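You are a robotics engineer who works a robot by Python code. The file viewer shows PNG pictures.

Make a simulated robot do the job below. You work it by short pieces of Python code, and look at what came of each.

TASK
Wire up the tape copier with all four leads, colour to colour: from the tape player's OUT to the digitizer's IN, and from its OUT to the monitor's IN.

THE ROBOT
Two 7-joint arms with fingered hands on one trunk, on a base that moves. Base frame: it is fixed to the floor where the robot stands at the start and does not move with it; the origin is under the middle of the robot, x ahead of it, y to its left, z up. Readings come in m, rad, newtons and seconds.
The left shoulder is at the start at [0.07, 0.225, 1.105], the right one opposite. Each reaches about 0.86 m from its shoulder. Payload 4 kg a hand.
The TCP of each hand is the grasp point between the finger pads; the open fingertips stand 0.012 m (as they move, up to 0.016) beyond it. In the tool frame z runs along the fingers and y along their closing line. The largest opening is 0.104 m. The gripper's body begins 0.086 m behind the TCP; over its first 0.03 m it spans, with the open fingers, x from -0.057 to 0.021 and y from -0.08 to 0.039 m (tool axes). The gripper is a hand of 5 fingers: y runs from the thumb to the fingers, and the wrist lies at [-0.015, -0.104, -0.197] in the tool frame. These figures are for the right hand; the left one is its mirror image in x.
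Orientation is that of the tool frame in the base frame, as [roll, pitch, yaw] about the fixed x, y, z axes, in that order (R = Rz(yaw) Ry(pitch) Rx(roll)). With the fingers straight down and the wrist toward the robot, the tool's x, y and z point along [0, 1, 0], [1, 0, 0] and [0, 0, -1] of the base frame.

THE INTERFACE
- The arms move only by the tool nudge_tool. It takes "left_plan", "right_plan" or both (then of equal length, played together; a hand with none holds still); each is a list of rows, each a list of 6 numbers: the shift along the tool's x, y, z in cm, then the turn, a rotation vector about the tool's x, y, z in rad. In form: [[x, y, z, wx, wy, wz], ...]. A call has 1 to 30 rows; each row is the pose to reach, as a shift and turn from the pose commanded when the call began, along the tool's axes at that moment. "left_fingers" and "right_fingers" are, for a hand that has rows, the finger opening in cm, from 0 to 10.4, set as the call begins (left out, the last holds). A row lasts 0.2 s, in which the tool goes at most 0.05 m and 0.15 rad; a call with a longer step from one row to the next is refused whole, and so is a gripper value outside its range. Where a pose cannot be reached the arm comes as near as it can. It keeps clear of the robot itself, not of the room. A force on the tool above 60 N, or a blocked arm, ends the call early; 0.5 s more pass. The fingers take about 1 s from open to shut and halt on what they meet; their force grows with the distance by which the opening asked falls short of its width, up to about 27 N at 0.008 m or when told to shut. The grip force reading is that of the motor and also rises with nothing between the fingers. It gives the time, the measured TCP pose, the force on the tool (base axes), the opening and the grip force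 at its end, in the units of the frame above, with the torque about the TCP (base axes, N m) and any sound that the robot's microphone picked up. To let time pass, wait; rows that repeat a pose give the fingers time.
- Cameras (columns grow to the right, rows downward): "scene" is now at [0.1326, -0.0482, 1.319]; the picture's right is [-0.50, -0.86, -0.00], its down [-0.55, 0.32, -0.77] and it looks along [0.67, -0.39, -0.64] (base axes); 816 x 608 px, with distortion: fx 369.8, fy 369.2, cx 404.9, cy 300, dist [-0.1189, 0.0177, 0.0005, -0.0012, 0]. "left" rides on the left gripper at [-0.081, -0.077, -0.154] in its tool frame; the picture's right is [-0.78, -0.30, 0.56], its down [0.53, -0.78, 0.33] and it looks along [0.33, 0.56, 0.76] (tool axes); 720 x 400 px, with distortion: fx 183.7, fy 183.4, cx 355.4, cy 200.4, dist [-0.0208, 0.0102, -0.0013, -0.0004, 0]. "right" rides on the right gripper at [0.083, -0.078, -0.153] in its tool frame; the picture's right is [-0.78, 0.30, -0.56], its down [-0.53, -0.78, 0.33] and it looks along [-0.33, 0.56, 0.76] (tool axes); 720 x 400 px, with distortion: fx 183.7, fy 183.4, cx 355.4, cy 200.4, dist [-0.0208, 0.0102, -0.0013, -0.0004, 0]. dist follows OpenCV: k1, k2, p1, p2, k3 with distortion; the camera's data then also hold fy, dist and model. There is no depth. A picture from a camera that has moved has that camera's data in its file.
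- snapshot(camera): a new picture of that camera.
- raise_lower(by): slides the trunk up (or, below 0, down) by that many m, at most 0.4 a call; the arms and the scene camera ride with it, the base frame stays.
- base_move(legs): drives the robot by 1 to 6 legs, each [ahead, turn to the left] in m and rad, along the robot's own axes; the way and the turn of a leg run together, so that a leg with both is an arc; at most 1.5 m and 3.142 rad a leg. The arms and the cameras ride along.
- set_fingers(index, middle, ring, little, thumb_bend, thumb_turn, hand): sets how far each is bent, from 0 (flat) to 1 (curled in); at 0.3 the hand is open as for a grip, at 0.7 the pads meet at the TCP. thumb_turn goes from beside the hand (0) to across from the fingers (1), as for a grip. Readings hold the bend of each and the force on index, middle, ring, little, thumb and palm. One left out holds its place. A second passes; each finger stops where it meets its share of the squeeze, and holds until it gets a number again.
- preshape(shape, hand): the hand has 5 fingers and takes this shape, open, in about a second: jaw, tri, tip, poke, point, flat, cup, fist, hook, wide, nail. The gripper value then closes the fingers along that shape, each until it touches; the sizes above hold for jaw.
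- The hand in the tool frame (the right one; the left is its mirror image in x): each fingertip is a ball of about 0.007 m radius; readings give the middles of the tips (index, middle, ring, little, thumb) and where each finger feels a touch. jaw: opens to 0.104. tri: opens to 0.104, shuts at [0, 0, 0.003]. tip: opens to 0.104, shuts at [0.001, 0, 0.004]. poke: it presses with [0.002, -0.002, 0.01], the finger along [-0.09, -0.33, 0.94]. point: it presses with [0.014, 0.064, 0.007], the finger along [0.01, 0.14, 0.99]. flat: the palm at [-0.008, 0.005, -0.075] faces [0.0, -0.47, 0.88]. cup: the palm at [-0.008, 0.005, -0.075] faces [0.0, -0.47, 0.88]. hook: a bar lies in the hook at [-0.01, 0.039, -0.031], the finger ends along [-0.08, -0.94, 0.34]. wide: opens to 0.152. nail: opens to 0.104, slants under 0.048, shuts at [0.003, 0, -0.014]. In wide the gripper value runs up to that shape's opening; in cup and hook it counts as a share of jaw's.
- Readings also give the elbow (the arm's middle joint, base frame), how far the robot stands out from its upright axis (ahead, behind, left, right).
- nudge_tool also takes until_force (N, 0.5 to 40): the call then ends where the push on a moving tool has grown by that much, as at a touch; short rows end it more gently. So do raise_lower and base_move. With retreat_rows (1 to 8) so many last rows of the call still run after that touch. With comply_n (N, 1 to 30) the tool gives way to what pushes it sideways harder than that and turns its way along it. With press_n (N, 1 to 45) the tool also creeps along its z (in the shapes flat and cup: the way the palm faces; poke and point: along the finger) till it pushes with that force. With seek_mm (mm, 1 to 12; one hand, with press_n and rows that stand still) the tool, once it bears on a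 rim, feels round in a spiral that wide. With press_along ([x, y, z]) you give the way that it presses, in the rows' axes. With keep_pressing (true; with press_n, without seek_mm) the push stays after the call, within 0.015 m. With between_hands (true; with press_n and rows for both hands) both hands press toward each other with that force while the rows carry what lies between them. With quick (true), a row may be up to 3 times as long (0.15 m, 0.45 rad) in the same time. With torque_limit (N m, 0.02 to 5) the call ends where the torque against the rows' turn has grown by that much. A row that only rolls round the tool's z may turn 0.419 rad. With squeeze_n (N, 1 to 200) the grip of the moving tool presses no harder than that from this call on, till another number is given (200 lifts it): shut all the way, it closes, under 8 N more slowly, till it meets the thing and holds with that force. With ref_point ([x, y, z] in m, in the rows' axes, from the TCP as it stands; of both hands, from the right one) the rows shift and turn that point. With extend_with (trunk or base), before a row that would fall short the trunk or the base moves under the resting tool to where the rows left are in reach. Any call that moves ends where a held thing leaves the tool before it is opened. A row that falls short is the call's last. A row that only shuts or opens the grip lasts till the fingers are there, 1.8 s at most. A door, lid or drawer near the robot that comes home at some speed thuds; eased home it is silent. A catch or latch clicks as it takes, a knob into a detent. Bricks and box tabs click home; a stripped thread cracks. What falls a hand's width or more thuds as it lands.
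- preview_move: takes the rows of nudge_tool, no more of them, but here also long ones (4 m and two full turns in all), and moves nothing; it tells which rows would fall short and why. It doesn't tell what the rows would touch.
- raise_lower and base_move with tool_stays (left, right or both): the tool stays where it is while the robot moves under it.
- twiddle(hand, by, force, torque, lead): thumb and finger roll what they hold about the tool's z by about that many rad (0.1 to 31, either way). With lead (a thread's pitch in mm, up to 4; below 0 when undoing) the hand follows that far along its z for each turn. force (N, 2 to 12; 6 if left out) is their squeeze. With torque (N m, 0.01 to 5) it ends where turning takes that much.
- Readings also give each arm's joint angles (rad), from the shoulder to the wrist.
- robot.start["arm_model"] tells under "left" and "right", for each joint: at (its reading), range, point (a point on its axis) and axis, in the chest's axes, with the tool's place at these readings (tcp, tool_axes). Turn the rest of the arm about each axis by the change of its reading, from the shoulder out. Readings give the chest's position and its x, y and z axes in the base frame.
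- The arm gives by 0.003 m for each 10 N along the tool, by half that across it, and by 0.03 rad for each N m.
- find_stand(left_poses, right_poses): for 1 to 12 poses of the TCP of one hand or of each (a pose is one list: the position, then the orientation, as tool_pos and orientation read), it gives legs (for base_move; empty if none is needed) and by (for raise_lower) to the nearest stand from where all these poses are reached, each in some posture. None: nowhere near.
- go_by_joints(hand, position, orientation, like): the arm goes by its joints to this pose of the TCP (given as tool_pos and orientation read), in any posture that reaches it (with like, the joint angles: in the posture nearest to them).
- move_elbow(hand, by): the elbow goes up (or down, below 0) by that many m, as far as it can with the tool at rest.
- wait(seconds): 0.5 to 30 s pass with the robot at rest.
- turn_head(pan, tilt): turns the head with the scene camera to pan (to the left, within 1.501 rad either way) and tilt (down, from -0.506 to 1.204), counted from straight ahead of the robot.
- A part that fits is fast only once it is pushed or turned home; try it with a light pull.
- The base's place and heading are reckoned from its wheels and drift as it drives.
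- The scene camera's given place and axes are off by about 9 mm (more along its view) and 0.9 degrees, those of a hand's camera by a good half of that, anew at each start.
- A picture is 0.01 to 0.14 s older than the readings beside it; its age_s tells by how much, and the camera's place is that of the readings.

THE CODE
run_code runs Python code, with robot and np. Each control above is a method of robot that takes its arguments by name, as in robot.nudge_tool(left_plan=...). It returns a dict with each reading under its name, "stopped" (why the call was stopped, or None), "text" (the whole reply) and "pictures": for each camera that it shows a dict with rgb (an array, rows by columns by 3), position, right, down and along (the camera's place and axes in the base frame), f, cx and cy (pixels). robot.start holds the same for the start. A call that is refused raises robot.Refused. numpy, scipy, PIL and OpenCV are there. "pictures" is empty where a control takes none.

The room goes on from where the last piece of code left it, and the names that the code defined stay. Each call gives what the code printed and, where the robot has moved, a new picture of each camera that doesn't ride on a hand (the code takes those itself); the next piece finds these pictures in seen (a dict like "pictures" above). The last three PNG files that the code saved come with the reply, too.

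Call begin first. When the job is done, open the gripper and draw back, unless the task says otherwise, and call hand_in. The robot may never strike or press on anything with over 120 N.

Request:
begin()

```text
The code runs in /workdir/runs/start0.
clock: 0.0
left_tool_pos: [0.5537, -0.016, 1.1337]
left_orientation: [3.141, 0.001, 1.571]
left_contact_force: [-0.5, 0.0, -0.6]
left_torque: [0.01, 0.0, -0.03]
left_opening: 0.1035
left_finger_force: 0.0
left_shape: jaw
left_bend: [0.3, 0.3, 0.3, 0.3, 0.3, 0.97]
left_finger forces: [0.1, 0.0, 0.1, 0.1, 0.0, 0.0]
left_fingertips: [[-0.0058, 0.0578, 0.0034], [0.0108, 0.0586, 0.0035], [0.0278, 0.0608, -0.0008], [0.0427, 0.057, -0.0189], [0.0005, -0.059, 0.0016]]
left_joint angles: [1.644, 0.094, -0.927, 1.501, 0.888, -2.011, 1.056]
left_elbow: [0.3981, 0.2367, 1.1412]
right_tool_pos: [0.394, -0.4669, 1.0983]
right_orientation: [-3.141, -0.001, 1.57]
right_contact_force: [-0.3, 1.0, 0.3]
right_torque: [0.01, -0.01, 0.01]
right_opening: 0.1037
right_finger_force: 0.2
right_shape: jaw
right_bend: [0.3, 0.3, 0.3, 0.3, 0.3, 0.97]
right_finger forces: [0.0, 0.0, 0.0, 0.1, 0.0, 0.0]
right_fingertips: [[0.0058, 0.0585, 0.0035], [-0.0115, 0.0592, 0.0043], [-0.0283, 0.0592, 0.0003], [-0.0429, 0.0564, -0.0185], [-0.0004, -0.0589, 0.0022]]
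right_joint angles: [0.124, 1.408, 0.695, 1.972, 1.504, -1.778, 0.3]
right_elbow: [0.0918, -0.5538, 1.0695]
trunk travel left (down, up): [-0.6, 0.34]
robot x, y, heading: [0.0004, 0.0013, -0.002]
stands out: [0.63, 0.27, 0.312, 0.618]
chest position: [0.0001, 0.0002, 1.1043]
chest axes: [[1.0, 0.0, -0.0002], [0.0, 1.0, 0.0002], [0.0002, -0.0002, 1.0]]
head pan, tilt: [-0.527, 0.688]
at 0 s; pictures: scene
```

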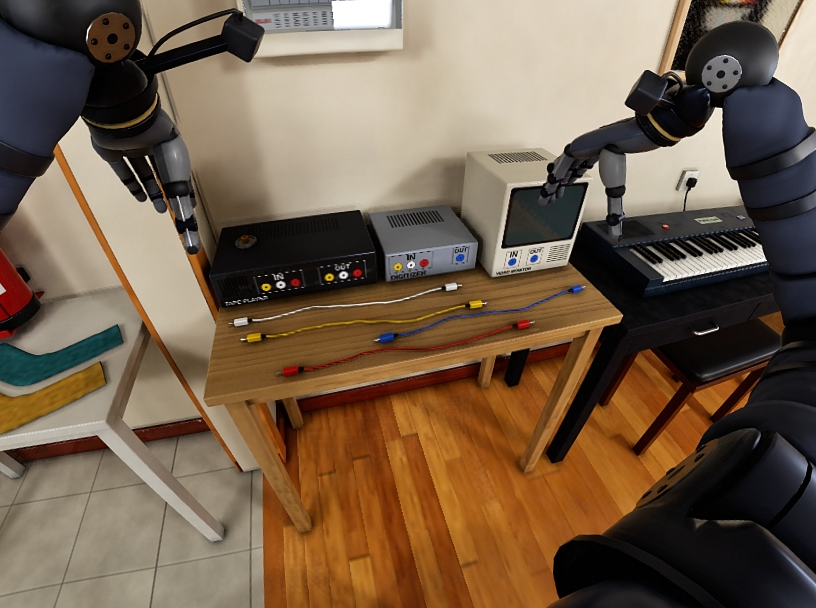

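```python
import numpy as np, cv2, json, time
from PIL import Image
print(robot.start.keys())
p=robot.start['pictures']['scene']
print({k:v for k,v in p.items() if k!='rgb'})
print(robot.start['arm_model'])
def save(rgb,name,crop=None,s=1):
    im=rgb
    if crop is not None:
        x0,y0,x1,y1=crop; im=im[y0:y1,x0:x1]
    if s!=1: im=cv2.resize(im,None,fx=s,fy=s,interpolation=cv2.INTER_CUBIC)
    Image.fromarray(im).save(name)
save(p['rgb'],'a.png',(190,130,640,420),3)
l=robot.snapshot(camera='left'); r=robot.snapshot(camera='right')
print(l.keys())
save(l['pictures']['left']['rgb'],'l.png',s=1.5); save(r['pictures']['right']['rgb'],'r.png',s=1.5)
```

```text
dict_keys(['stopped', 'text', 'clock', 'left_tool_pos', 'left_orientation', 'left_contact_force', 'left_torque', 'left_opening', 'left_finger_force', 'left_shape', 'left_bend', 'left_finger forces', 'left_fingertips', 'left_joint angles', 'left_elbow', 'right_tool_pos', 'right_orientation', 'right_contact_force', 'right_torque', 'right_opening', 'right_finger_force', 'right_shape', 'right_bend', 'right_finger forces', 'right_fingertips', 'right_joint angles', 'right_elbow', 'trunk travel left (down, up)', 'robot x, y, heading', 'stands out', 'chest position', 'chest axes', 'head pan, tilt', 'pictures', 'arm_model'])
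{'position': array([ 0.1326, -0.0482,  1.319 ]), 'right': array([-5.026e-01, -8.645e-01, -1.000e-04]), 'down': array([-0.549 ,  0.3192, -0.7725]), 'along': array([ 0.6679, -0.3882, -0.6351]), 'f': 369.8, 'cx': 404.9, 'cy': 300.0, 'fy': 369.2, 'dist': array([-0.1189,  0.0177,  0.0005, -0.0012,  0.    ]), 'model': 'radial', 'age_s': 0.073}
{'left': {'at': [1.6434, 0.0946, -0.92677, 1.50168, 0.88872, -2.0101, 1.05592], 'range': [[-1.15192, 2.96706], [-0.40143, 2.56563], [-2.56563, 2.56563], [0.03491, 2.51327], [-2.86234, 2.86234], [-2.00713, 2.00713], [-3.00197, 3.00197]], 'point': [[0.0698, 0.1552, 0.0], [0.0698, 0.2252, 0.0], [0.1681, 0.2346, 0.0072], [0.3981, 0.2405, 0.036], [0.4278, 0.1653, 0.0969], [0.4489, -0.0007, 0.2251], [0.482, -0.0007, 0.1812]], 'axis': [[0.0, -1.0, 0.0002], [-0.0728, 0.0002, 0.9974], [-0.9929, -0.0945, -0.0724], [0.1147, -0.5978, -0.7934], [-0.1001, 0.7876, -0.608], [-0.6949, -0.4926, -0.5238], [-0.6019, 0.0, 0.7986]], 'slides': [False, False, False, False, False, False, False], 'tcp': [0.5534, -0.0157, 0.0279], 'tool_axes': [[-0.0001, 1.0, -0.0001], [1.0, 0.0001, 0.0001], [0.0001, -0.0001, -1.0]]}, 'right': {'at': [0.12374, 1.40778, 0.69516, 1.97152, 1.50412, -1.77901, 0.30002], 'range': [[-1.15192, 2.96706], [-0.40143, 2.56563], [-2.56563, 2.56563], [0.03491, 2.51327], [-2.86234, 2.86234], [-2.00713, 2.00713], [-3.00197, 3.00197]], 'point': [[0.0698, -0.1548, 0.0001], [0.0698, -0.2248, 0.0001], [0.0718, -0.3225, -0.0158], [0.0901, -0.5525, -0.0385], [0.1575, -0.5428, 0.0363], [0.2886, -0.4818, 0.1897], [0.3217, -0.4818, 0.1458]], 'axis': [[0.0, -1.0, 0.0002], [-0.9923, 0.0, -0.1236], [0.0201, -0.9868, -0.1609], [-0.7293, -0.1246, 0.6728], [0.6219, 0.2894, 0.7277], [0.2361, -0.9553, 0.1781], [0.602, -0.0001, -0.7985]], 'slides': [False, False,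 False, False, False, False, False], 'tcp': [0.3931, -0.4668, -0.0075], 'tool_axes': [[-0.0001, 1.0, -0.0002], [1.0, 0.0001, 0.0002], [0.0002, -0.0002, -1.0]]}}
dict_keys(['stopped', 'text', 'taken', 'pictures'])
at 0 s; pictures: a.png, l.png, r.png
```

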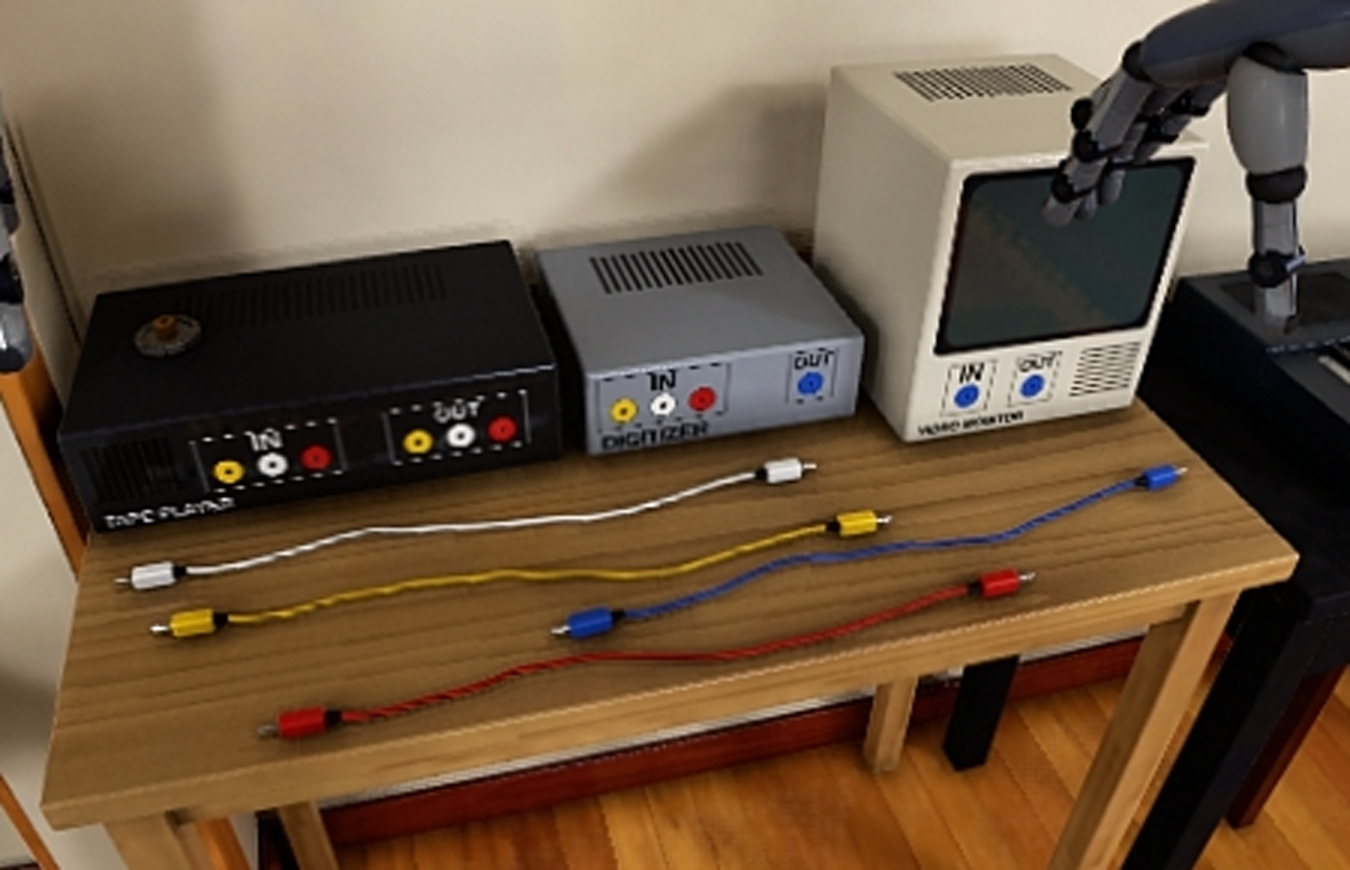

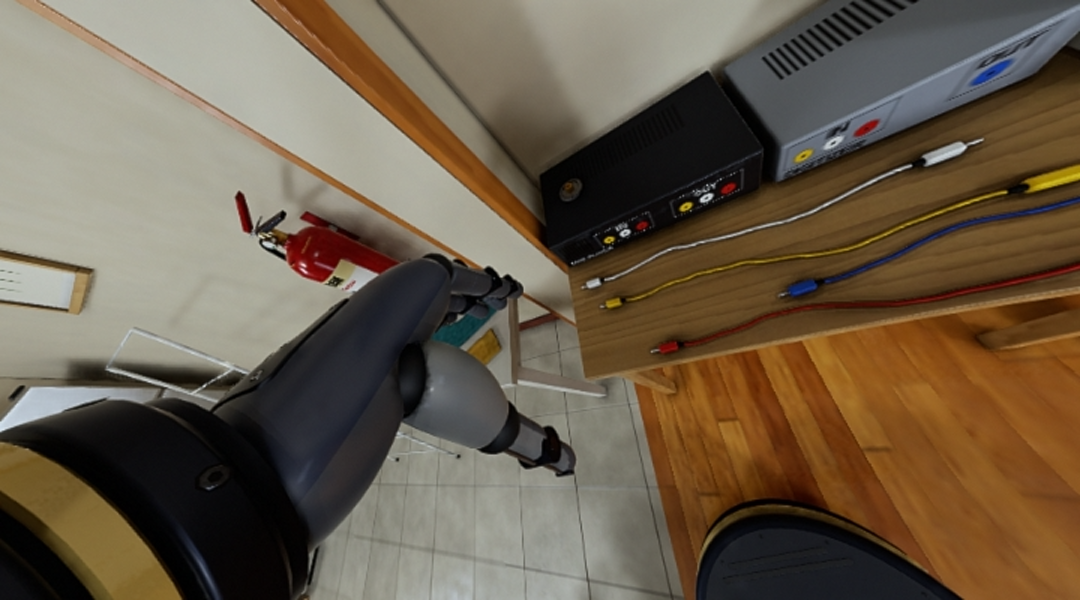

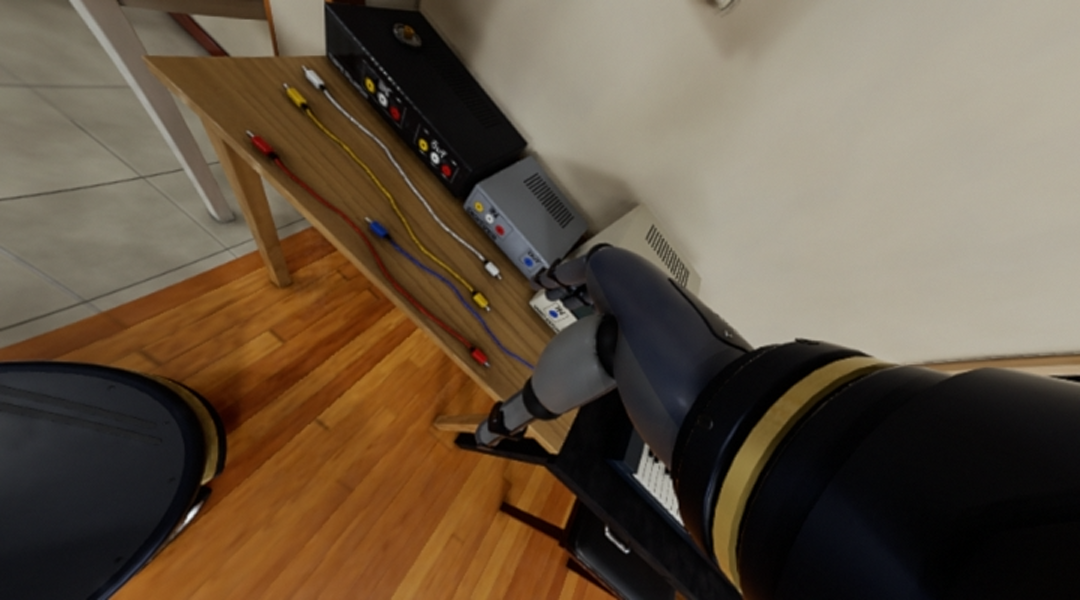

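```python
from scipy.spatial.transform import Rotation as Rot
np.set_printoptions(precision=4,suppress=True,linewidth=160)
def K_of(p): return np.array([[p['f'],0,p['cx']],[0,p.get('fy',p['f']),p['cy']],[0,0,1.]])
def Rc_of(p):
    M=np.array([p['right'],p['down'],p['along']],float).T
    U,S,Vt=np.linalg.svd(M); return U@Vt
def ray(p,uv):
    pts=np.array(uv,float).reshape(-1,1,2)
    n=cv2.undistortPointsIter(pts,K_of(p),np.array(p['dist'],float),None,None,(cv2.TERM_CRITERIA_COUNT|cv2.TERM_CRITERIA_EPS,100,1e-10)).reshape(-1,2)
    d=np.c_[n,np.ones(len(n))]@Rc_of(p).T
    d/=np.linalg.norm(d,axis=1)[:,None]
    return d[0] if len(d)==1 else d
def proj(p,X):
    X=np.array(X,float).reshape(-1,3)
    c=(X-np.array(p['position']))@Rc_of(p)
    uv,_=cv2.projectPoints(c,np.zeros(3),np.zeros(3),K_of(p),np.array(p['dist'],float))
    uv=uv.reshape(-1,2); return uv[0] if len(uv)==1 else uv
def onz(p,uv,z):
    d=ray(p,uv); o=np.array(p['position']); return o+d*((z-o[2])/d[...,2])[...,None] if d.ndim>1 else o+d*(z-o[2])/d[2]
def tri(obs):
    A=np.zeros((3,3)); b=np.zeros(3)
    for p,uv in obs:
        d=ray(p,uv); M=np.eye(3)-np.outer(d,d); A+=M; b+=M@np.array(p['position'])
    X=np.linalg.solve(A,b)
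    return X,[np.round(proj(p,X)-np.array(uv),1) for p,uv in obs]
S0=robot.start['pictures']['scene']; L0=l['pictures']['left']; R0=r['pictures']['right']
print({k:v for k,v in L0.items() if k!='rgb'})
def sa(x,y): return ((x+.5)/3-.5+190,(y+.5)/3-.5+130)
def h(x,y): return ((x+.5)/1.5-.5,(y+.5)/1.5-.5)
pts={'tpINy':(sa(228,471),h(609,240),h(370,85)),
'tpOUTy':(sa(417,441),h(686,207),h(424,146)),
'tpOUTw':(sa(460,435),h(706,198),h(435,158)),
'tpOUTr':(sa(503,428),h(729,188),h(446,171)),
'dgy':(sa(623,410),h(803,155),h(479,207)),
'dgw':(sa(663,404),h(833,143),h(489,218)),
'dgr':(sa(703,398),h(867,128),h(499,230)),
'dgb':(sa(810,383),h(992,72),h(527,263)),
'wL':(sa(153,575),h(594,283),h(313,77)),
'wR':(sa(783,470),h(944,153),h(492,269)),
'yL':(sa(192,623),h(613,303),h(297,98)),
'bL':(sa(589,623),h(803,288),h(378,229)),
'rL':(sa(301,722),h(669,347),h(262,146)),
'tabFL':(sa(42,808),h(586,376),h(144,57)),
}
for k,(a,b,c) in pts.items():
    print(k,*tri([(S0,a),(L0,b),(R0,c)]))
```

```text
{'position': array([ 0.4783, -0.0977,  1.2869]), 'right': array([-0.2957, -0.7756, -0.5577]), 'down': array([-0.7773,  0.5347, -0.3315]), 'along': array([ 0.5554,  0.3355, -0.761 ]), 'f': 183.7, 'cx': 355.4, 'cy': 200.4, 'fy': 183.4, 'dist': array([-0.0208,  0.0102, -0.0013, -0.0004,  0.    ]), 'model': 'radial', 'age_s': 0.068}
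tpINy [ 0.8283 -0.1004  0.8305] [array([-0.1,  3.7]), array([ 1.5, -0.8]), array([ 0.6, -3.3])]
tpOUTy [ 0.7898 -0.2346  0.8313] [array([0.4, 3.9]), array([ 1.5, -0.7]), array([ 1.1, -3. ])]
tpOUTw [ 0.7799 -0.2642  0.8332] [array([-0. ,  3.5]), array([ 1.7, -0.5]), array([ 1.3, -2.7])]
tpOUTr [ 0.7687 -0.2947  0.8355] [array([0.1, 3.5]), array([ 1.8, -0.1]), array([ 1.6, -2.8])]
dgy [ 0.7441 -0.3836  0.8364] [array([-0. ,  3.1]), array([2.1, 0.1]), array([ 1.7, -2.5])]
dgw [ 0.7324 -0.4113  0.8397] [array([-0.3,  3. ]), array([ 2.6, -0.2]), array([ 1.7, -2.2])]
dgr [ 0.7222 -0.4406  0.8412] [array([-0.4,  3. ]), array([3. , 0.1]), array([ 1.9, -2.3])]
dgb [ 0.6968 -0.524   0.8421] [array([-0.3,  3. ]), array([4.4, 0.9]), array([ 2.4, -2.5])]
wL [ 0.7841 -0.0282  0.7979] [array([-0.1,  3.1]), array([ 1.2, -0.6]), array([ 0.3, -3. ])]
wR [ 0.6559 -0.4719  0.8056] [array([-0.4,  2.3]), array([3.4, 0.3]), array([ 1.6, -1.8])]
yL [ 0.7264 -0.0417  0.7927] [array([-0. ,  3.7]), array([ 1.6, -1.1]), array([-0.3, -3.5])]
bL [ 0.5893 -0.2716  0.8013] [array([0.2, 2.5]), array([ 1.8, -0.6]), array([ 0.6, -1.9])]
rL [ 0.6037 -0.0828  0.797 ] [array([0.7, 3.3]), array([ 1.2, -1.1]), array([-0.5, -3.1])]
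tabFL [0.6291 0.0735 0.7826] [array([0.4, 3.1]), array([ 1.1, -0.8]), array([-1.5, -4.1])]
at 0 s; pictures: none, as the robot has not moved
```

```python
ST={'r':robot.start}
def upd(res):
    if 'left_tool_pos' in res: ST['r']=res
    return res
def pose(hand,res=None):
    res=res or ST['r']
    return np.array(res[hand+'_tool_pos'],float), Rot.from_euler('xyz',res[hand+'_orientation']).as_matrix()
def eul(R): return Rot.from_matrix(R).as_euler('xyz')
def snap(cam):
    return robot.snapshot(camera=cam)['pictures'][cam]
AM=robot.start['arm_model']
def fk(hand,q,full=False):
    m=AM[hand]; R=np.eye(3); t=np.zeros(3); P=[];A=[]
    for i in range(7):
        a=np.array(m['axis'][i]); a=a/np.linalg.norm(a); p=np.array(m['point'][i])
        P.append(R@p+t); A.append(R@a)
        Ri=Rot.from_rotvec(a*(q[i]-m['at'][i])).as_matrix()
        t=t+R@(p-Ri@p); R=R@Ri
    T=R@np.array(m['tcp'])+t; RT=R@np.array(m['tool_axes']).T
    return (T,RT,np.array(P),np.array(A)) if full else (T,RT)
for hd in('left','right'): print(fk(hd,robot.start[hd+'_joint angles']),pose(hd))
ims=[]
for pan,tilt in [(1.2,0.9),(0,1.1),(-1.3,0.9)]:
    res=upd(robot.turn_head(pan=pan,tilt=tilt)); ims.append(snap('scene')['rgb'])
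print(res['text'])
for i,im in enumerate(ims): save(im,f'h{i}.png')
res=upd(robot.turn_head(pan=-0.45,tilt=0.69))
```

```text
(array([ 0.5534, -0.0157,  0.0281]), array([[-0.001 ,  1.    ,  0.0004],
       [ 1.    ,  0.001 ,  0.0007],
       [ 0.0007,  0.0004, -1.    ]])) (array([ 0.5537, -0.016 ,  1.1337]), array([[-0.0002,  1.    ,  0.0006],
       [ 1.    ,  0.0002, -0.001 ],
       [-0.001 ,  0.0006, -1.    ]]))
(array([ 0.3933, -0.4667, -0.0073]), array([[-0.0005,  1.    ,  0.0014],
       [ 1.    ,  0.0005, -0.0006],
       [-0.0006,  0.0014, -1.    ]])) (array([ 0.394 , -0.4669,  1.0983]), array([[ 0.0008,  1.    , -0.0006],
       [ 1.    , -0.0008,  0.001 ],
       [ 0.001 , -0.0006, -1.    ]]))
clock: 5.8
left_tool_pos: [0.5537, -0.016, 1.1337]
left_orientation: [3.141, 0.001, 1.571]
left_contact_force: [0.1, -0.8, 0.0]
left_torque: [-0.02, -0.03, 0.0]
left_opening: 0.1035
left_finger_force: 0.0
left_shape: jaw
left_bend: [0.3, 0.3, 0.3, 0.3, 0.3, 0.97]
left_finger forces: [0.0, 0.0, 0.0, 0.1, 0.0, 0.1]
left_fingertips: [[-0.0058, 0.0578, 0.0034], [0.0108, 0.0586, 0.0035], [0.0278, 0.0608, -0.0008], [0.0427, 0.057, -0.0189], [0.0005, -0.059, 0.0016]]
left_joint angles: [1.644, 0.094, -0.927, 1.501, 0.888, -2.011, 1.056]
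left_elbow: [0.3981, 0.2367, 1.1412]
right_tool_pos: [0.3939, -0.4669, 1.0984]
right_orientation: [-3.141, -0.001, 1.57]
right_contact_force: [-0.2, -0.5, 0.1]
right_torque: [0.01, 0.02, 0.0]
right_opening: 0.1037
right_finger_force: 0.2
right_shape: jaw
right_bend: [0.3, 0.3, 0.3, 0.3, 0.3, 0.97]
right_finger forces: [0.1, 0.0, 0.2, 0.0, 0.0, 0.0]
right_fingertips: [[0.0058, 0.0585, 0.0035], [-0.0115, 0.0592, 0.0043], [-0.0283, 0.0592, 0.0003], [-0.0429, 0.0564, -0.0185], [-0.0004, -0.0589, 0.0022]]
right_joint angles: [0.124, 1.408, 0.695, 1.972, 1.504, -1.778, 0.3]
right_elbow: [0.0918, -0.5538, 1.0695]
trunk travel left (down, up): [-0.6, 0.34]
robot x, y, heading: [0.0004, 0.0013, -0.002]
stands out: [0.63, 0.27, 0.312, 0.618]
chest position: [0.0001, 0.0002, 1.1043]
chest axes: [[1.0, 0.0, -0.0001], [0.0, 1.0, 0.0002], [0.0001, -0.0002, 1.0]]
head pan, tilt: [-1.299, 0.899]
at 7 s; pictures: scene, h0.png, h1.png, h2.png
```

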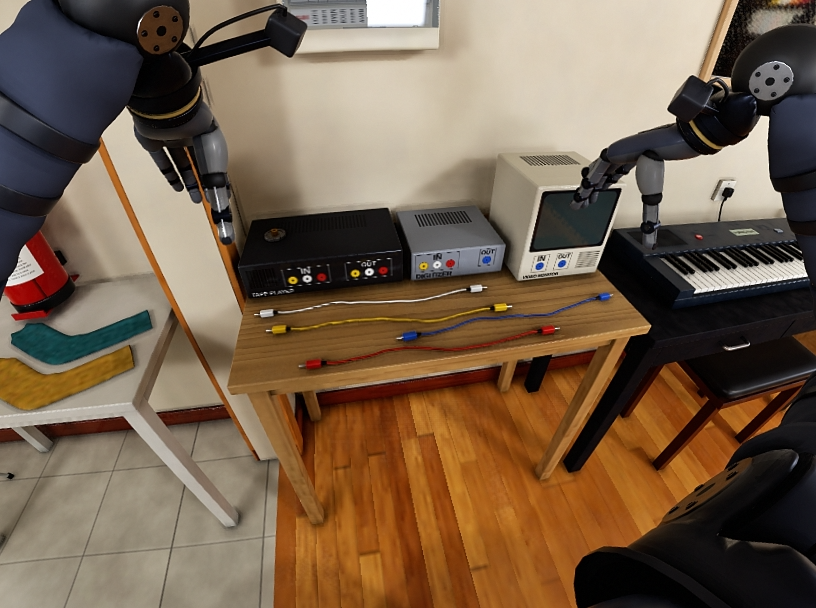

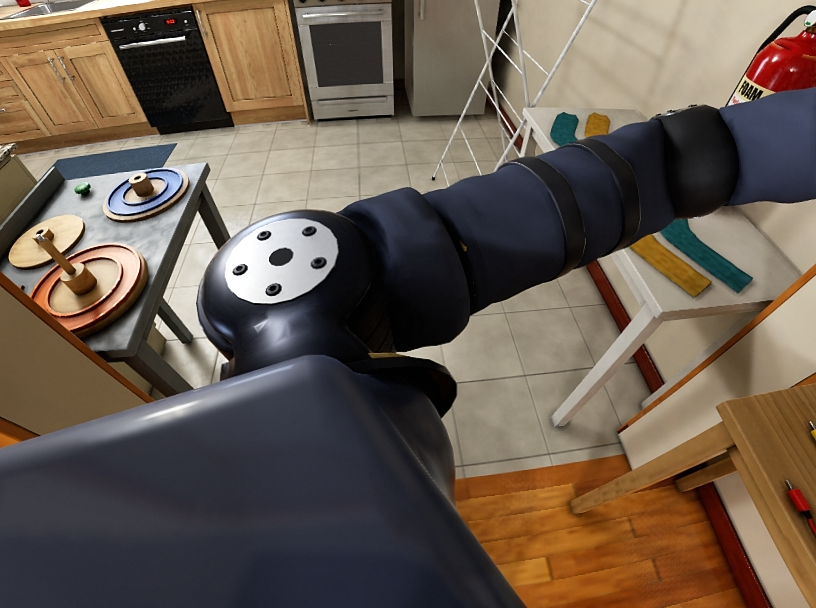

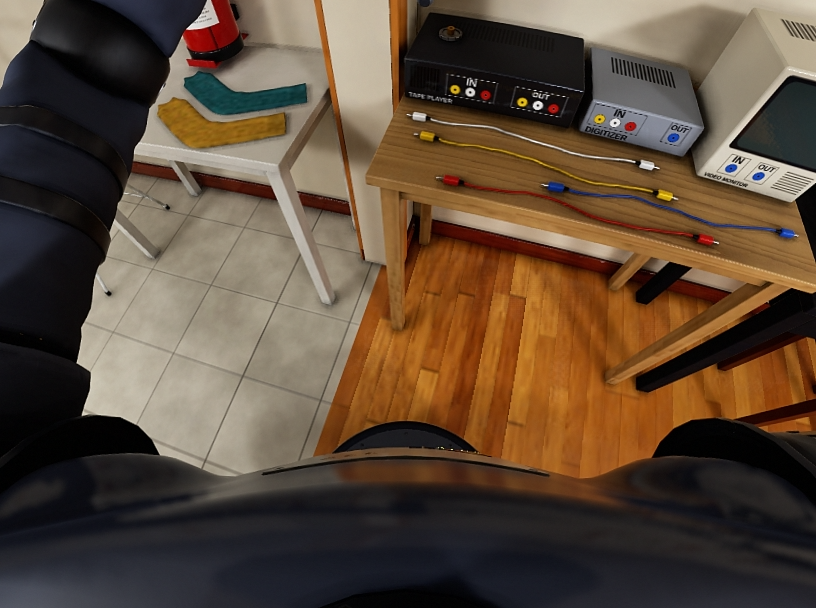

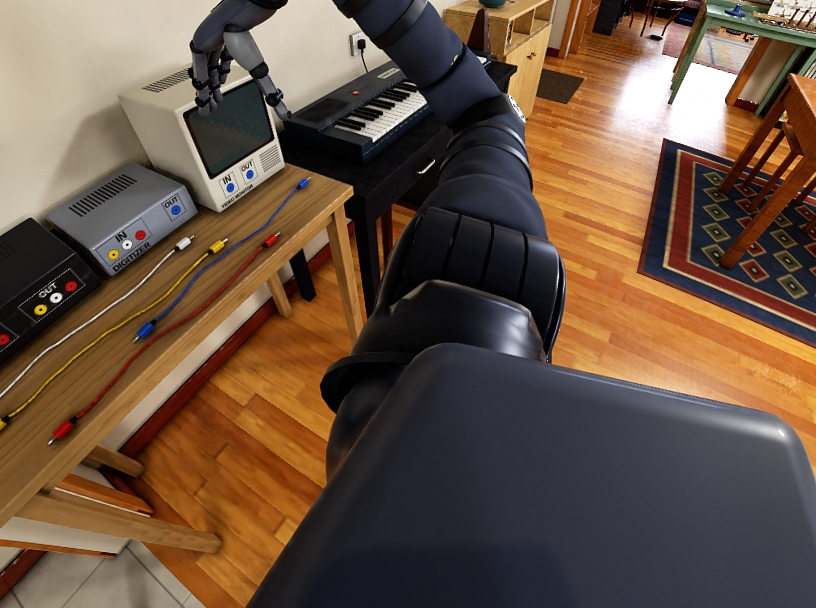

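```python
res=upd(robot.turn_head(pan=-0.9,tilt=0.45))
ims=[]
for sh in ['tip','nail','tri']:
    res=upd(robot.preshape(shape=sh,hand='right'))
    for op in [3.0,1.6]:
        res=upd(robot.nudge_tool(right_plan=[[0]*6]*3,right_fingers=op))
        print(sh,op,res['right_opening'],res['right_bend'],res['right_fingertips'], list(res['pictures'].keys()))
    a=snap('scene'); b=snap('right')
    c=proj(a,pose('right')[0]).astype(int)
    x0=max(c[0]-120,0); y0=max(c[1]-200,0)
    A=cv2.resize(a['rgb'][y0:y0+260,x0:x0+300],None,fx=2.3077,fy=2.3077,interpolation=cv2.INTER_CUBIC)[:600]
    B=cv2.resize(b['rgb'][100:300,260:500],None,fx=3,fy=3,interpolation=cv2.INTER_CUBIC)
    save(np.hstack([A,B[:A.shape[0]]]),sh+'.png')
print(res['text'])
```

```text
tip 3.0 0.0315 [0.58, 0.93, 0.95, 0.96, 0.58, 1.0] [[-0.0003, 0.0222, 0.0036], [-0.0098, -0.004, -0.0469], [-0.0244, -0.0068, -0.0559], [-0.0368, -0.0078, -0.062], [-0.0011, -0.0228, 0.0026]] []
tip 1.6 0.0183 [0.64, 0.93, 0.95, 0.96, 0.63, 1.0] [[0.0002, 0.0153, 0.0039], [-0.0098, -0.004, -0.0469], [-0.0252, -0.0067, -0.0555], [-0.0368, -0.0078, -0.062], [0.0006, -0.016, 0.0036]] []
nail 3.0 0.0306 [0.7, 0.93, 0.95, 0.96, 0.5, 1.0] [[0.0019, 0.0224, -0.0135], [-0.0098, -0.004, -0.0469], [-0.0252, -0.0067, -0.0555], [-0.0368, -0.0078, -0.062], [0.0025, -0.0214, -0.0148]] []
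nail 1.6 0.0165 [0.73, 0.93, 0.95, 0.96, 0.5, 1.0] [[0.003, 0.0158, -0.0138], [-0.0085, -0.0039, -0.0479], [-0.0252, -0.0067, -0.0555], [-0.036, -0.0075, -0.0626], [0.0024, -0.0161, -0.0147]] []
tri 3.0 0.0285 [0.58, 0.58, 0.95, 0.96, 0.59, 1.0] [[0.009, 0.0219, 0.0043], [-0.0096, 0.0224, 0.0039], [-0.0252, -0.0067, -0.0555], [-0.0371, -0.0078, -0.0612], [0.0004, -0.0229, 0.0026]] []
tri 1.6 0.0142 [0.64, 0.64, 0.95, 0.96, 0.65, 1.0] [[0.0086, 0.0147, 0.0038], [-0.0099, 0.0146, 0.0044], [-0.0249, -0.006, -0.0553], [-0.0375, -0.0081, -0.0622], [0.0002, -0.0155, 0.0029]] []
clock: 21.9
left_tool_pos: [0.5537, -0.016, 1.1337]
left_orientation: [3.141, 0.001, 1.571]
left_contact_force: [0.0, -0.5, 0.2]
left_mean force: [0.19, -0.22, 0.24]
left_torque: [0.03, 0.0, -0.02]
left_opening: 0.1035
left_finger_force: 0.1
left_shape: jaw
left_bend: [0.3, 0.3, 0.3, 0.3, 0.3, 0.97]
left_finger forces: [0.0, 0.0, 0.0, 0.0, 0.0, 0.0]
left_fingertips: [[-0.0058, 0.0578, 0.0034], [0.0108, 0.0586, 0.0035], [0.0278, 0.0608, -0.0008], [0.0427, 0.057, -0.0189], [0.0005, -0.059, 0.0016]]
left_joint angles: [1.644, 0.094, -0.927, 1.501, 0.888, -2.011, 1.056]
left_elbow: [0.3981, 0.2367, 1.1412]
right_tool_pos: [0.3939, -0.4669, 1.0983]
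right_orientation: [-3.141, -0.001, 1.57]
right_contact_force: [0.1, 0.2, -0.4]
right_mean force: [-0.28, -0.06, -0.1]
right_torque: [0.04, -0.01, 0.0]
right_opening: 0.0142
right_finger_force: 0.1
right_shape: tri
right_bend: [0.64, 0.64, 0.95, 0.96, 0.65, 1.0]
right_finger forces: [0.1, 0.0, 0.1, 0.1, 0.1, 0.1]
right_fingertips: [[0.0086, 0.0147, 0.0038], [-0.0099, 0.0146, 0.0044], [-0.0249, -0.006, -0.0553], [-0.0375, -0.0081, -0.0622], [0.0002, -0.0155, 0.0029]]
right_joint angles: [0.124, 1.408, 0.695, 1.972, 1.504, -1.778, 0.3]
right_elbow: [0.0918, -0.5538, 1.0695]
right joints allow a turn about the tool's z of: [3.142, -2.793]
trunk travel left (down, up): [-0.6, 0.34]
robot x, y, heading: [0.0004, 0.0013, -0.002]
stands out: [0.63, 0.27, 0.312, 0.618]
chest position: [0.0001, 0.0002, 1.1043]
chest axes: [[1.0, 0.0, -0.0001], [0.0, 1.0, 0.0002], [0.0001, -0.0002, 1.0]]
head pan, tilt: [-0.902, 0.45]
at 22 s; pictures: scene, tip.png, nail.png, tri.png
```

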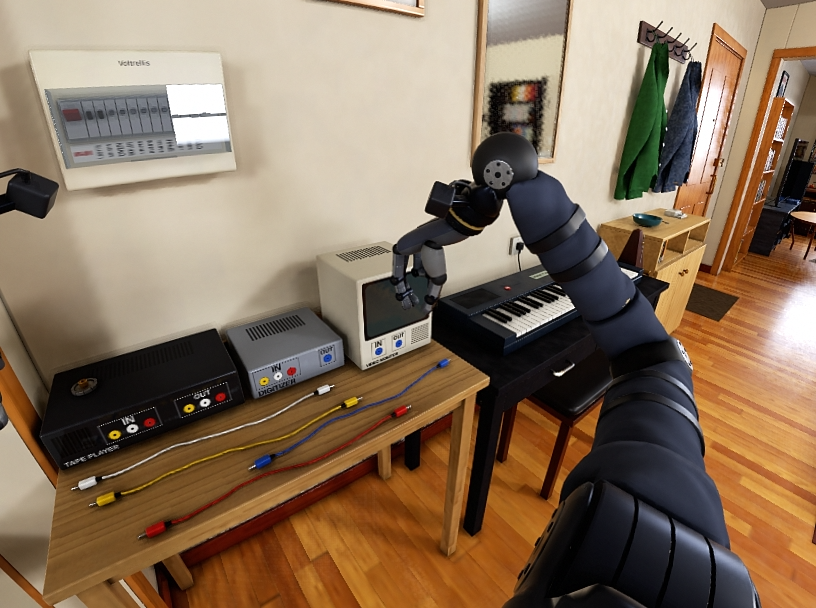

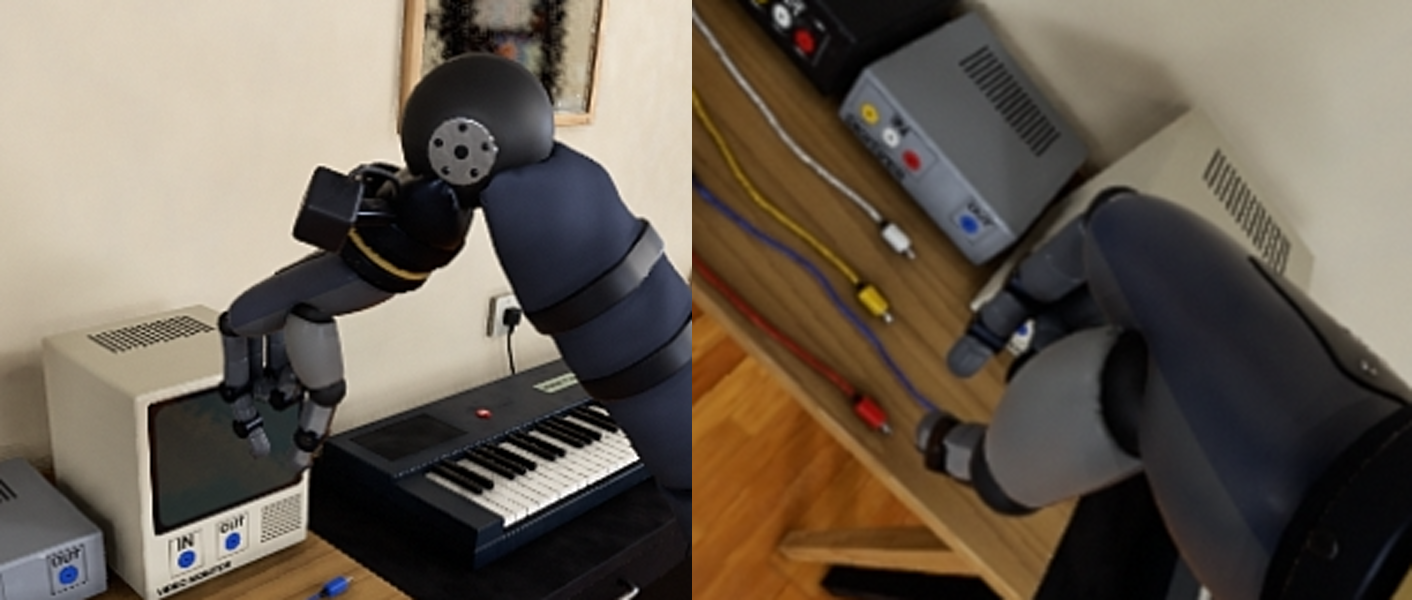

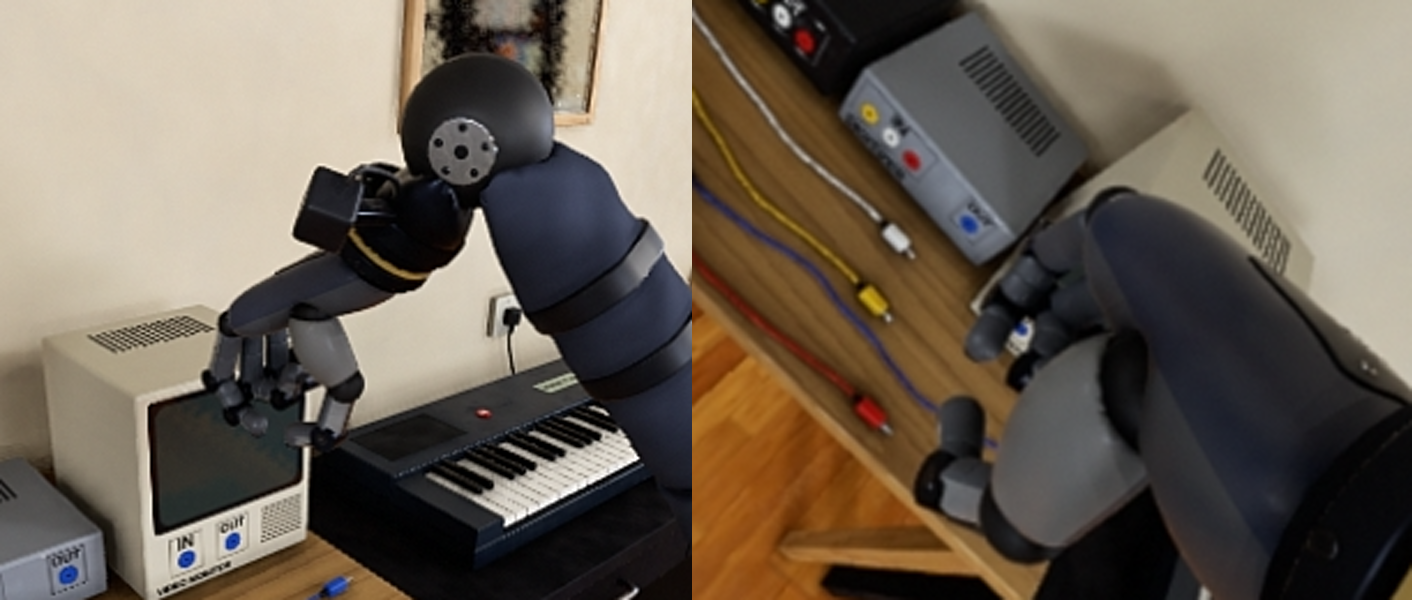

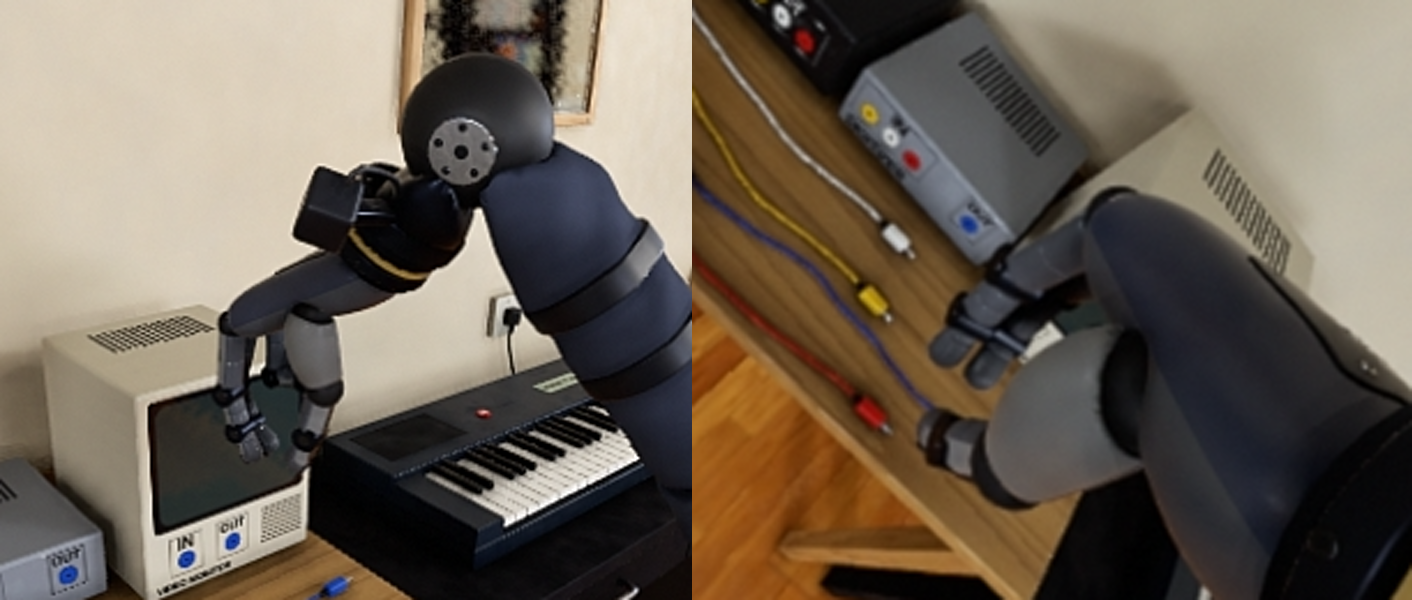

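```python
from scipy.optimize import least_squares
def rodr(a,t):
    K=np.array([[0,-a[2],a[1]],[a[2],0,-a[0]],[-a[1],a[0],0]]); return np.eye(3)+np.sin(t)*K+(1-np.cos(t))*K@K
_AM={h:dict(ax=[np.array(a)/np.linalg.norm(a) for a in AM[h]['axis']],pt=[np.array(a) for a in AM[h]['point']],at=np.array(AM[h]['at']),rg=np.array(AM[h]['range']),tcp=np.array(AM[h]['tcp']),ta=np.array(AM[h]['tool_axes']).T) for h in('left','right')}
def fk(hand,q,full=False):
    m=_AM[hand]; R=np.eye(3); t=np.zeros(3); P=[];A=[]
    for i in range(7):
        a=m['ax'][i]; p=m['pt'][i]
        P.append(R@p+t); A.append(R@a)
        Ri=rodr(a,q[i]-m['at'][i]); t=t+R@(p-Ri@p); R=R@Ri
    T=R@m['tcp']+t; RT=R@m['ta']
    return (T,RT,np.array(P),np.array(A)) if full else (T,RT)
def ik(hand,T,R,q0,it=80,center=True):
    rg=_AM[hand]['rg']; q=np.array(q0,float); mid=rg.mean(1); half=(rg[:,1]-rg[:,0])/2
    for k in range(it):
        t,r,P,A=fk(hand,q,True)
        e=np.r_[T-t,0.3*Rot.from_matrix(R@r.T).as_rotvec()]
        J=np.vstack([np.cross(A,t-P).T,0.3*A.T])
        Jp=J.T@np.linalg.inv(J@J.T+1e-4*np.eye(6))
        dq=Jp@e
        if center and k<it-10:
            x=(q-mid)/half; dq+=(np.eye(7)-Jp@J)@(-0.5*x**5)
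        n=np.abs(dq).max()
        if n>0.3: dq*=0.3/n
        q=np.clip(q+dq,rg[:,0],rg[:,1])
    t,r=fk(hand,q)
    err=np.linalg.norm(T-t)+0.3*np.linalg.norm(Rot.from_matrix(R@r.T).as_rotvec())
    return q,err,np.minimum(q-rg[:,0],rg[:,1]-q).min()
def Rz(a): return rodr(np.array([0,0,1.]),a)
def Ry(a): return rodr(np.array([0,1.,0]),a)
def Rx(a): return rodr(np.array([1.,0,0]),a)
def Rgrip(hand,yaw,tilt,roll=0,side=1):
    # plug axis (pin) heading yaw; side=+1: pin to the index side; tilt: fingers lean toward the pin; roll about the pin axis
    s=side*(1 if hand=='right' else -1)
    x=np.array([s,0,0.]); z=np.array([0,0,-1.]); y=np.cross(z,x)
    return Rz(yaw)@Rx(roll)@Ry(-tilt)@np.c_[x,y,z]
print(Rgrip('right',0,0.5))
q0r=np.array(robot.start['right_joint angles'])
for side in(1,-1):
  for tilt in(0,0.6):
    for (x,y,z) in [(0.55,0.0,-0.3),(0.55,-0.25,-0.3),(0.55,-0.45,-0.3),(0.45,-0.25,-0.4),(0.55,-0.25,-0.2)]:
        out=[]
        for yaw in [side*1.57,side*0.8,side*0.4,0]:
            q,err,mg=ik('right',np.array([x,y,z]),Rgrip('right',yaw,tilt,0,side),q0r if not out else q)
            out.append((round(err,3),round(mg,2)))
        print(side,tilt,(x,y,z),out,q.round(2),fk('right',q,True)[2][3].round(2))
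```

```text
[[ 0.8776  0.      0.4794]
 [ 0.     -1.      0.    ]
 [ 0.4794  0.     -0.8776]]
1 0 (0.55, 0.0, -0.3) [(np.float64(0.297), np.float64(0.0)), (np.float64(0.413), np.float64(0.0)), (np.float64(0.456), np.float64(0.0)), (np.float64(0.478), np.float64(0.0))] [-1.15  2.57  1.04  1.51  1.74 -1.62  3.  ] [ 0.34 -0.39  0.11]
1 0 (0.55, -0.25, -0.3) [(np.float64(0.0), np.float64(0.09)), (np.float64(0.017), np.float64(0.0)), (np.float64(0.088), np.float64(0.0)), (np.float64(0.143), np.float64(0.0))] [-1.15  2.57  0.8   1.6   1.54 -1.49  2.66] [ 0.34 -0.39  0.1 ]
1 0 (0.55, -0.45, -0.3) [(np.float64(0.0), np.float64(0.84)), (np.float64(0.0), np.float64(0.66)), (np.float64(0.0), np.float64(0.44)), (np.float64(0.0), np.float64(0.29))] [ 1.39  0.98 -1.63  1.52  0.94 -1.72  2.14] [ 0.27 -0.49 -0.04]
1 0 (0.45, -0.25, -0.4) [(np.float64(0.0), np.float64(0.38)), (np.float64(0.0), np.float64(0.37)), (np.float64(0.0), np.float64(0.26)), (np.float64(0.0), np.float64(0.13))] [ 0.17 -0.27 -0.02  1.82 -0.96 -1.87  1.28] [ 0.14 -0.14 -0.31]
1 0 (0.55, -0.25, -0.2) [(np.float64(0.0), np.float64(0.24)), (np.float64(0.0), np.float64(0.06)), (np.float64(0.013), np.float64(0.0)), (np.float64(0.051), np.float64(0.0))] [-1.15  2.57  0.97  1.62  1.57 -1.72  2.56] [ 0.34 -0.39  0.11]
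1 0.6 (0.55, 0.0, -0.3) [(np.float64(0.188), np.float64(0.0)), (np.float64(0.337), np.float64(0.0)), (np.float64(0.375), np.float64(0.0)), (np.float64(0.325), np.float64(0.0))] [-1.15  2.57  1.18  1.86  1.19 -1.86  3.  ] [ 0.33 -0.39  0.11]
1 0.6 (0.55, -0.25, -0.3) [(np.float64(0.0), np.float64(0.71)), (np.float64(0.0), np.float64(0.41)), (np.float64(0.0), np.float64(0.43)), (np.float64(0.0), np.float64(0.29))] [ 0.24 -0.12 -0.17  1.95 -0.81 -1.67  1.64] [ 0.17 -0.18 -0.31]
1 0.6 (0.55, -0.45, -0.3) [(np.float64(0.0), np.float64(0.85)), (np.float64(0.0), np.float64(0.7)), (np.float64(0.0), np.float64(0.59)), (np.float64(0.0), np.float64(0.52))] [ 0.26  0.12  0.29  1.91 -0.42 -1.47  1.36] [ 0.17 -0.27 -0.31]
1 0.6 (0.45, -0.25, -0.4) [(np.float64(0.0), np.float64(0.59)), (np.float64(0.0), np.float64(0.33)), (np.float64(0.0), np.float64(0.34)), (np.float64(0.0), np.float64(0.37))] [-0.17 -0.03 -0.24  2.06 -0.83 -1.49  1.89] [ 0.03 -0.21 -0.33]
1 0.6 (0.55, -0.25, -0.2) [(np.float64(0.0), np.float64(0.3)), (np.float64(0.1), np.float64(0.0)), (np.float64(0.681), np.float64(0.0)), (np.float64(0.943), np.float64(0.0))] [-1.15  2.57  1.56  2.51  2.86  2.01 -0.61] [ 0.33 -0.39  0.12]
-1 0 (0.55, 0.0, -0.3) [(np.float64(0.297), np.float64(0.0)), (np.float64(0.209), np.float64(0.0)), (np.float64(0.212), np.float64(0.0)), (np.float64(0.25), np.float64(0.0))] [-1.15  2.57  0.91  1.49  2.58 -0.56 -1.11] [ 0.34 -0.39  0.11]
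-1 0 (0.55, -0.25, -0.3) [(np.float64(0.0), np.float64(0.09)), (np.float64(0.0), np.float64(0.08)), (np.float64(0.0), np.float64(0.06)), (np.float64(0.022), np.float64(0.0))] [-1.15  2.5   0.47  1.37 -0.09  0.86  1.31] [ 0.32 -0.41  0.09]
-1 0 (0.55, -0.45, -0.3) [(np.float64(0.0), np.float64(0.84)), (np.float64(0.0), np.float64(0.82)), (np.float64(0.0), np.float64(0.59)), (np.float64(0.0), np.float64(0.37))] [ 1.13  0.93 -1.03  0.81  1.9  -1.64 -1.75] [ 0.26 -0.48 -0.08]
-1 0 (0.45, -0.25, -0.4) [(np.float64(0.0), np.float64(0.38)), (np.float64(0.0), np.float64(0.56)), (np.float64(0.0), np.float64(0.7)), (np.float64(0.0), np.float64(0.83))] [ 0.58  0.97 -0.84  1.65  1.67 -1.18 -1.22] [ 0.19 -0.49 -0.16]
-1 0 (0.55, -0.25, -0.2) [(np.float64(0.0), np.float64(0.24)), (np.float64(0.0), np.float64(0.25)), (np.float64(0.0), np.float64(0.1)), (np.float64(0.001), np.float64(0.0))] [-1.15  2.3   0.89  1.42  2.58 -1.08 -1.41] [ 0.29 -0.46  0.08]
-1 0.6 (0.55, 0.0, -0.3) [(np.float64(0.494), np.float64(0.0)), (np.float64(0.348), np.float64(0.0)), (np.float64(0.257), np.float64(0.0)), (np.float64(0.192), np.float64(0.0))] [-1.15  2.57  0.78  1.89  0.21 -0.32  0.88] [ 0.34 -0.39  0.1 ]
-1 0.6 (0.55, -0.25, -0.3) [(np.float64(0.099), np.float64(0.0)), (np.float64(0.0), np.float64(0.05)), (np.float64(0.0), np.float64(0.11)), (np.float64(0.0), np.float64(0.11))] [-1.04  2.29  0.36  1.83  0.64  0.22  0.12] [ 0.27 -0.47  0.1 ]
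-1 0.6 (0.55, -0.45, -0.3) [(np.float64(0.0), np.float64(0.66)), (np.float64(0.0), np.float64(0.7)), (np.float64(0.0), np.float64(0.88)), (np.float64(0.0), np.float64(0.71))] [ 0.33  1.   -0.08  1.37  1.72 -1.3  -1.95] [ 0.15 -0.5  -0.16]
-1 0.6 (0.45, -0.25, -0.4) [(np.float64(0.0), np.float64(0.46)), (np.float64(0.0), np.float64(0.33)), (np.float64(0.0), np.float64(0.39)), (np.float64(0.0), np.float64(0.53))] [ 0.38  1.24 -0.98  1.98  1.43 -0.39 -1.36] [ 0.13 -0.53 -0.11]
-1 0.6 (0.55, -0.25, -0.2) [(np.float64(0.005), np.float64(0.0)), (np.float64(0.0), np.float64(0.25)), (np.float64(0.0), np.float64(0.35)), (np.float64(0.0), np.float64(0.34))] [-0.75  2.22  0.35  1.91 -0.21  0.3   1.06] [ 0.22 -0.48  0.14]
at 22 s; pictures: none, as the robot has not moved
```

```python
def rows_to(hand,T,R,step=0.03,rstep=0.1,start=None,base=None,n=None):
    t0,R0=base if base is not None else pose(hand)
    ts,Rs=start if start is not None else (t0,R0)
    rv=Rot.from_matrix(Rs.T@R).as_rotvec()
    if n is None: n=max(1,int(np.ceil(max(np.linalg.norm(T-ts)/step,np.linalg.norm(rv)/rstep))))
    rows=[]
    for i in range(1,n+1):
        s=i/n; t=ts+(T-ts)*s; Ri=Rs@Rot.from_rotvec(rv*s).as_matrix()
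        rows.append([float(v) for v in np.r_[100*R0.T@(t-t0),Rot.from_matrix(R0.T@Ri).as_rotvec()]])
    return rows
def brief(hand,res=None):
    res=res or ST['r']
    print(hand,'pos',res[hand+'_tool_pos'],'F',res[hand+'_contact_force'],'open',res[hand+'_opening'],'ff',res[hand+'_finger forces'],'q',res[hand+'_joint angles'],'elb',res[hand+'_elbow'],'stopped',res['stopped'])
def goto(hand,T,R,step=0.03,rstep=0.1,verbose=True,**kw):
    T=np.array(T,float)
    rows=rows_to(hand,T,R,step,rstep)
    if len(rows)>30: rows=rows_to(hand,T,R,n=30)
    res=upd(robot.nudge_tool(**{hand+'_plan':rows},**kw))
    t,r=pose(hand); e=(T-t)*1000; er=Rot.from_matrix(R@r.T).as_rotvec()
    if verbose or res['stopped']:
        print(hand,'err mm',e.round(1),'rad',er.round(3),'F',res[hand+'_contact_force'],'stopped',res['stopped'])
    return res
def prev(hand,T,R):
    res=robot.preview_move(**{hand+'_plan':rows_to(hand,np.array(T,float),R,0.08,0.25)}); print(res['text']); return res
upd(robot.preshape(shape='tip',hand='right')); upd(robot.preshape(shape='tip',hand='left'))
prev('left',[0.45,0.25,1.08],Rgrip('left',-np.pi/2,0.5))
prev('right',[0.45,-0.25,1.08],Rgrip('right',np.pi/2,0.5))
```

```text
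every row is in reach
left fingertips at the last pose, as now bent (base frame): [[0.508, 0.249, 1.078], [0.447, 0.28, 1.115], [0.443, 0.298, 1.115], [0.441, 0.31, 1.113], [0.391, 0.249, 1.078]]
every row is in reach
right fingertips at the last pose, as now bent (base frame): [[0.507, -0.248, 1.077], [0.445, -0.281, 1.116], [0.442, -0.299, 1.116], [0.441, -0.312, 1.115], [0.39, -0.25, 1.078]]
at 24 s; pictures: scene
```

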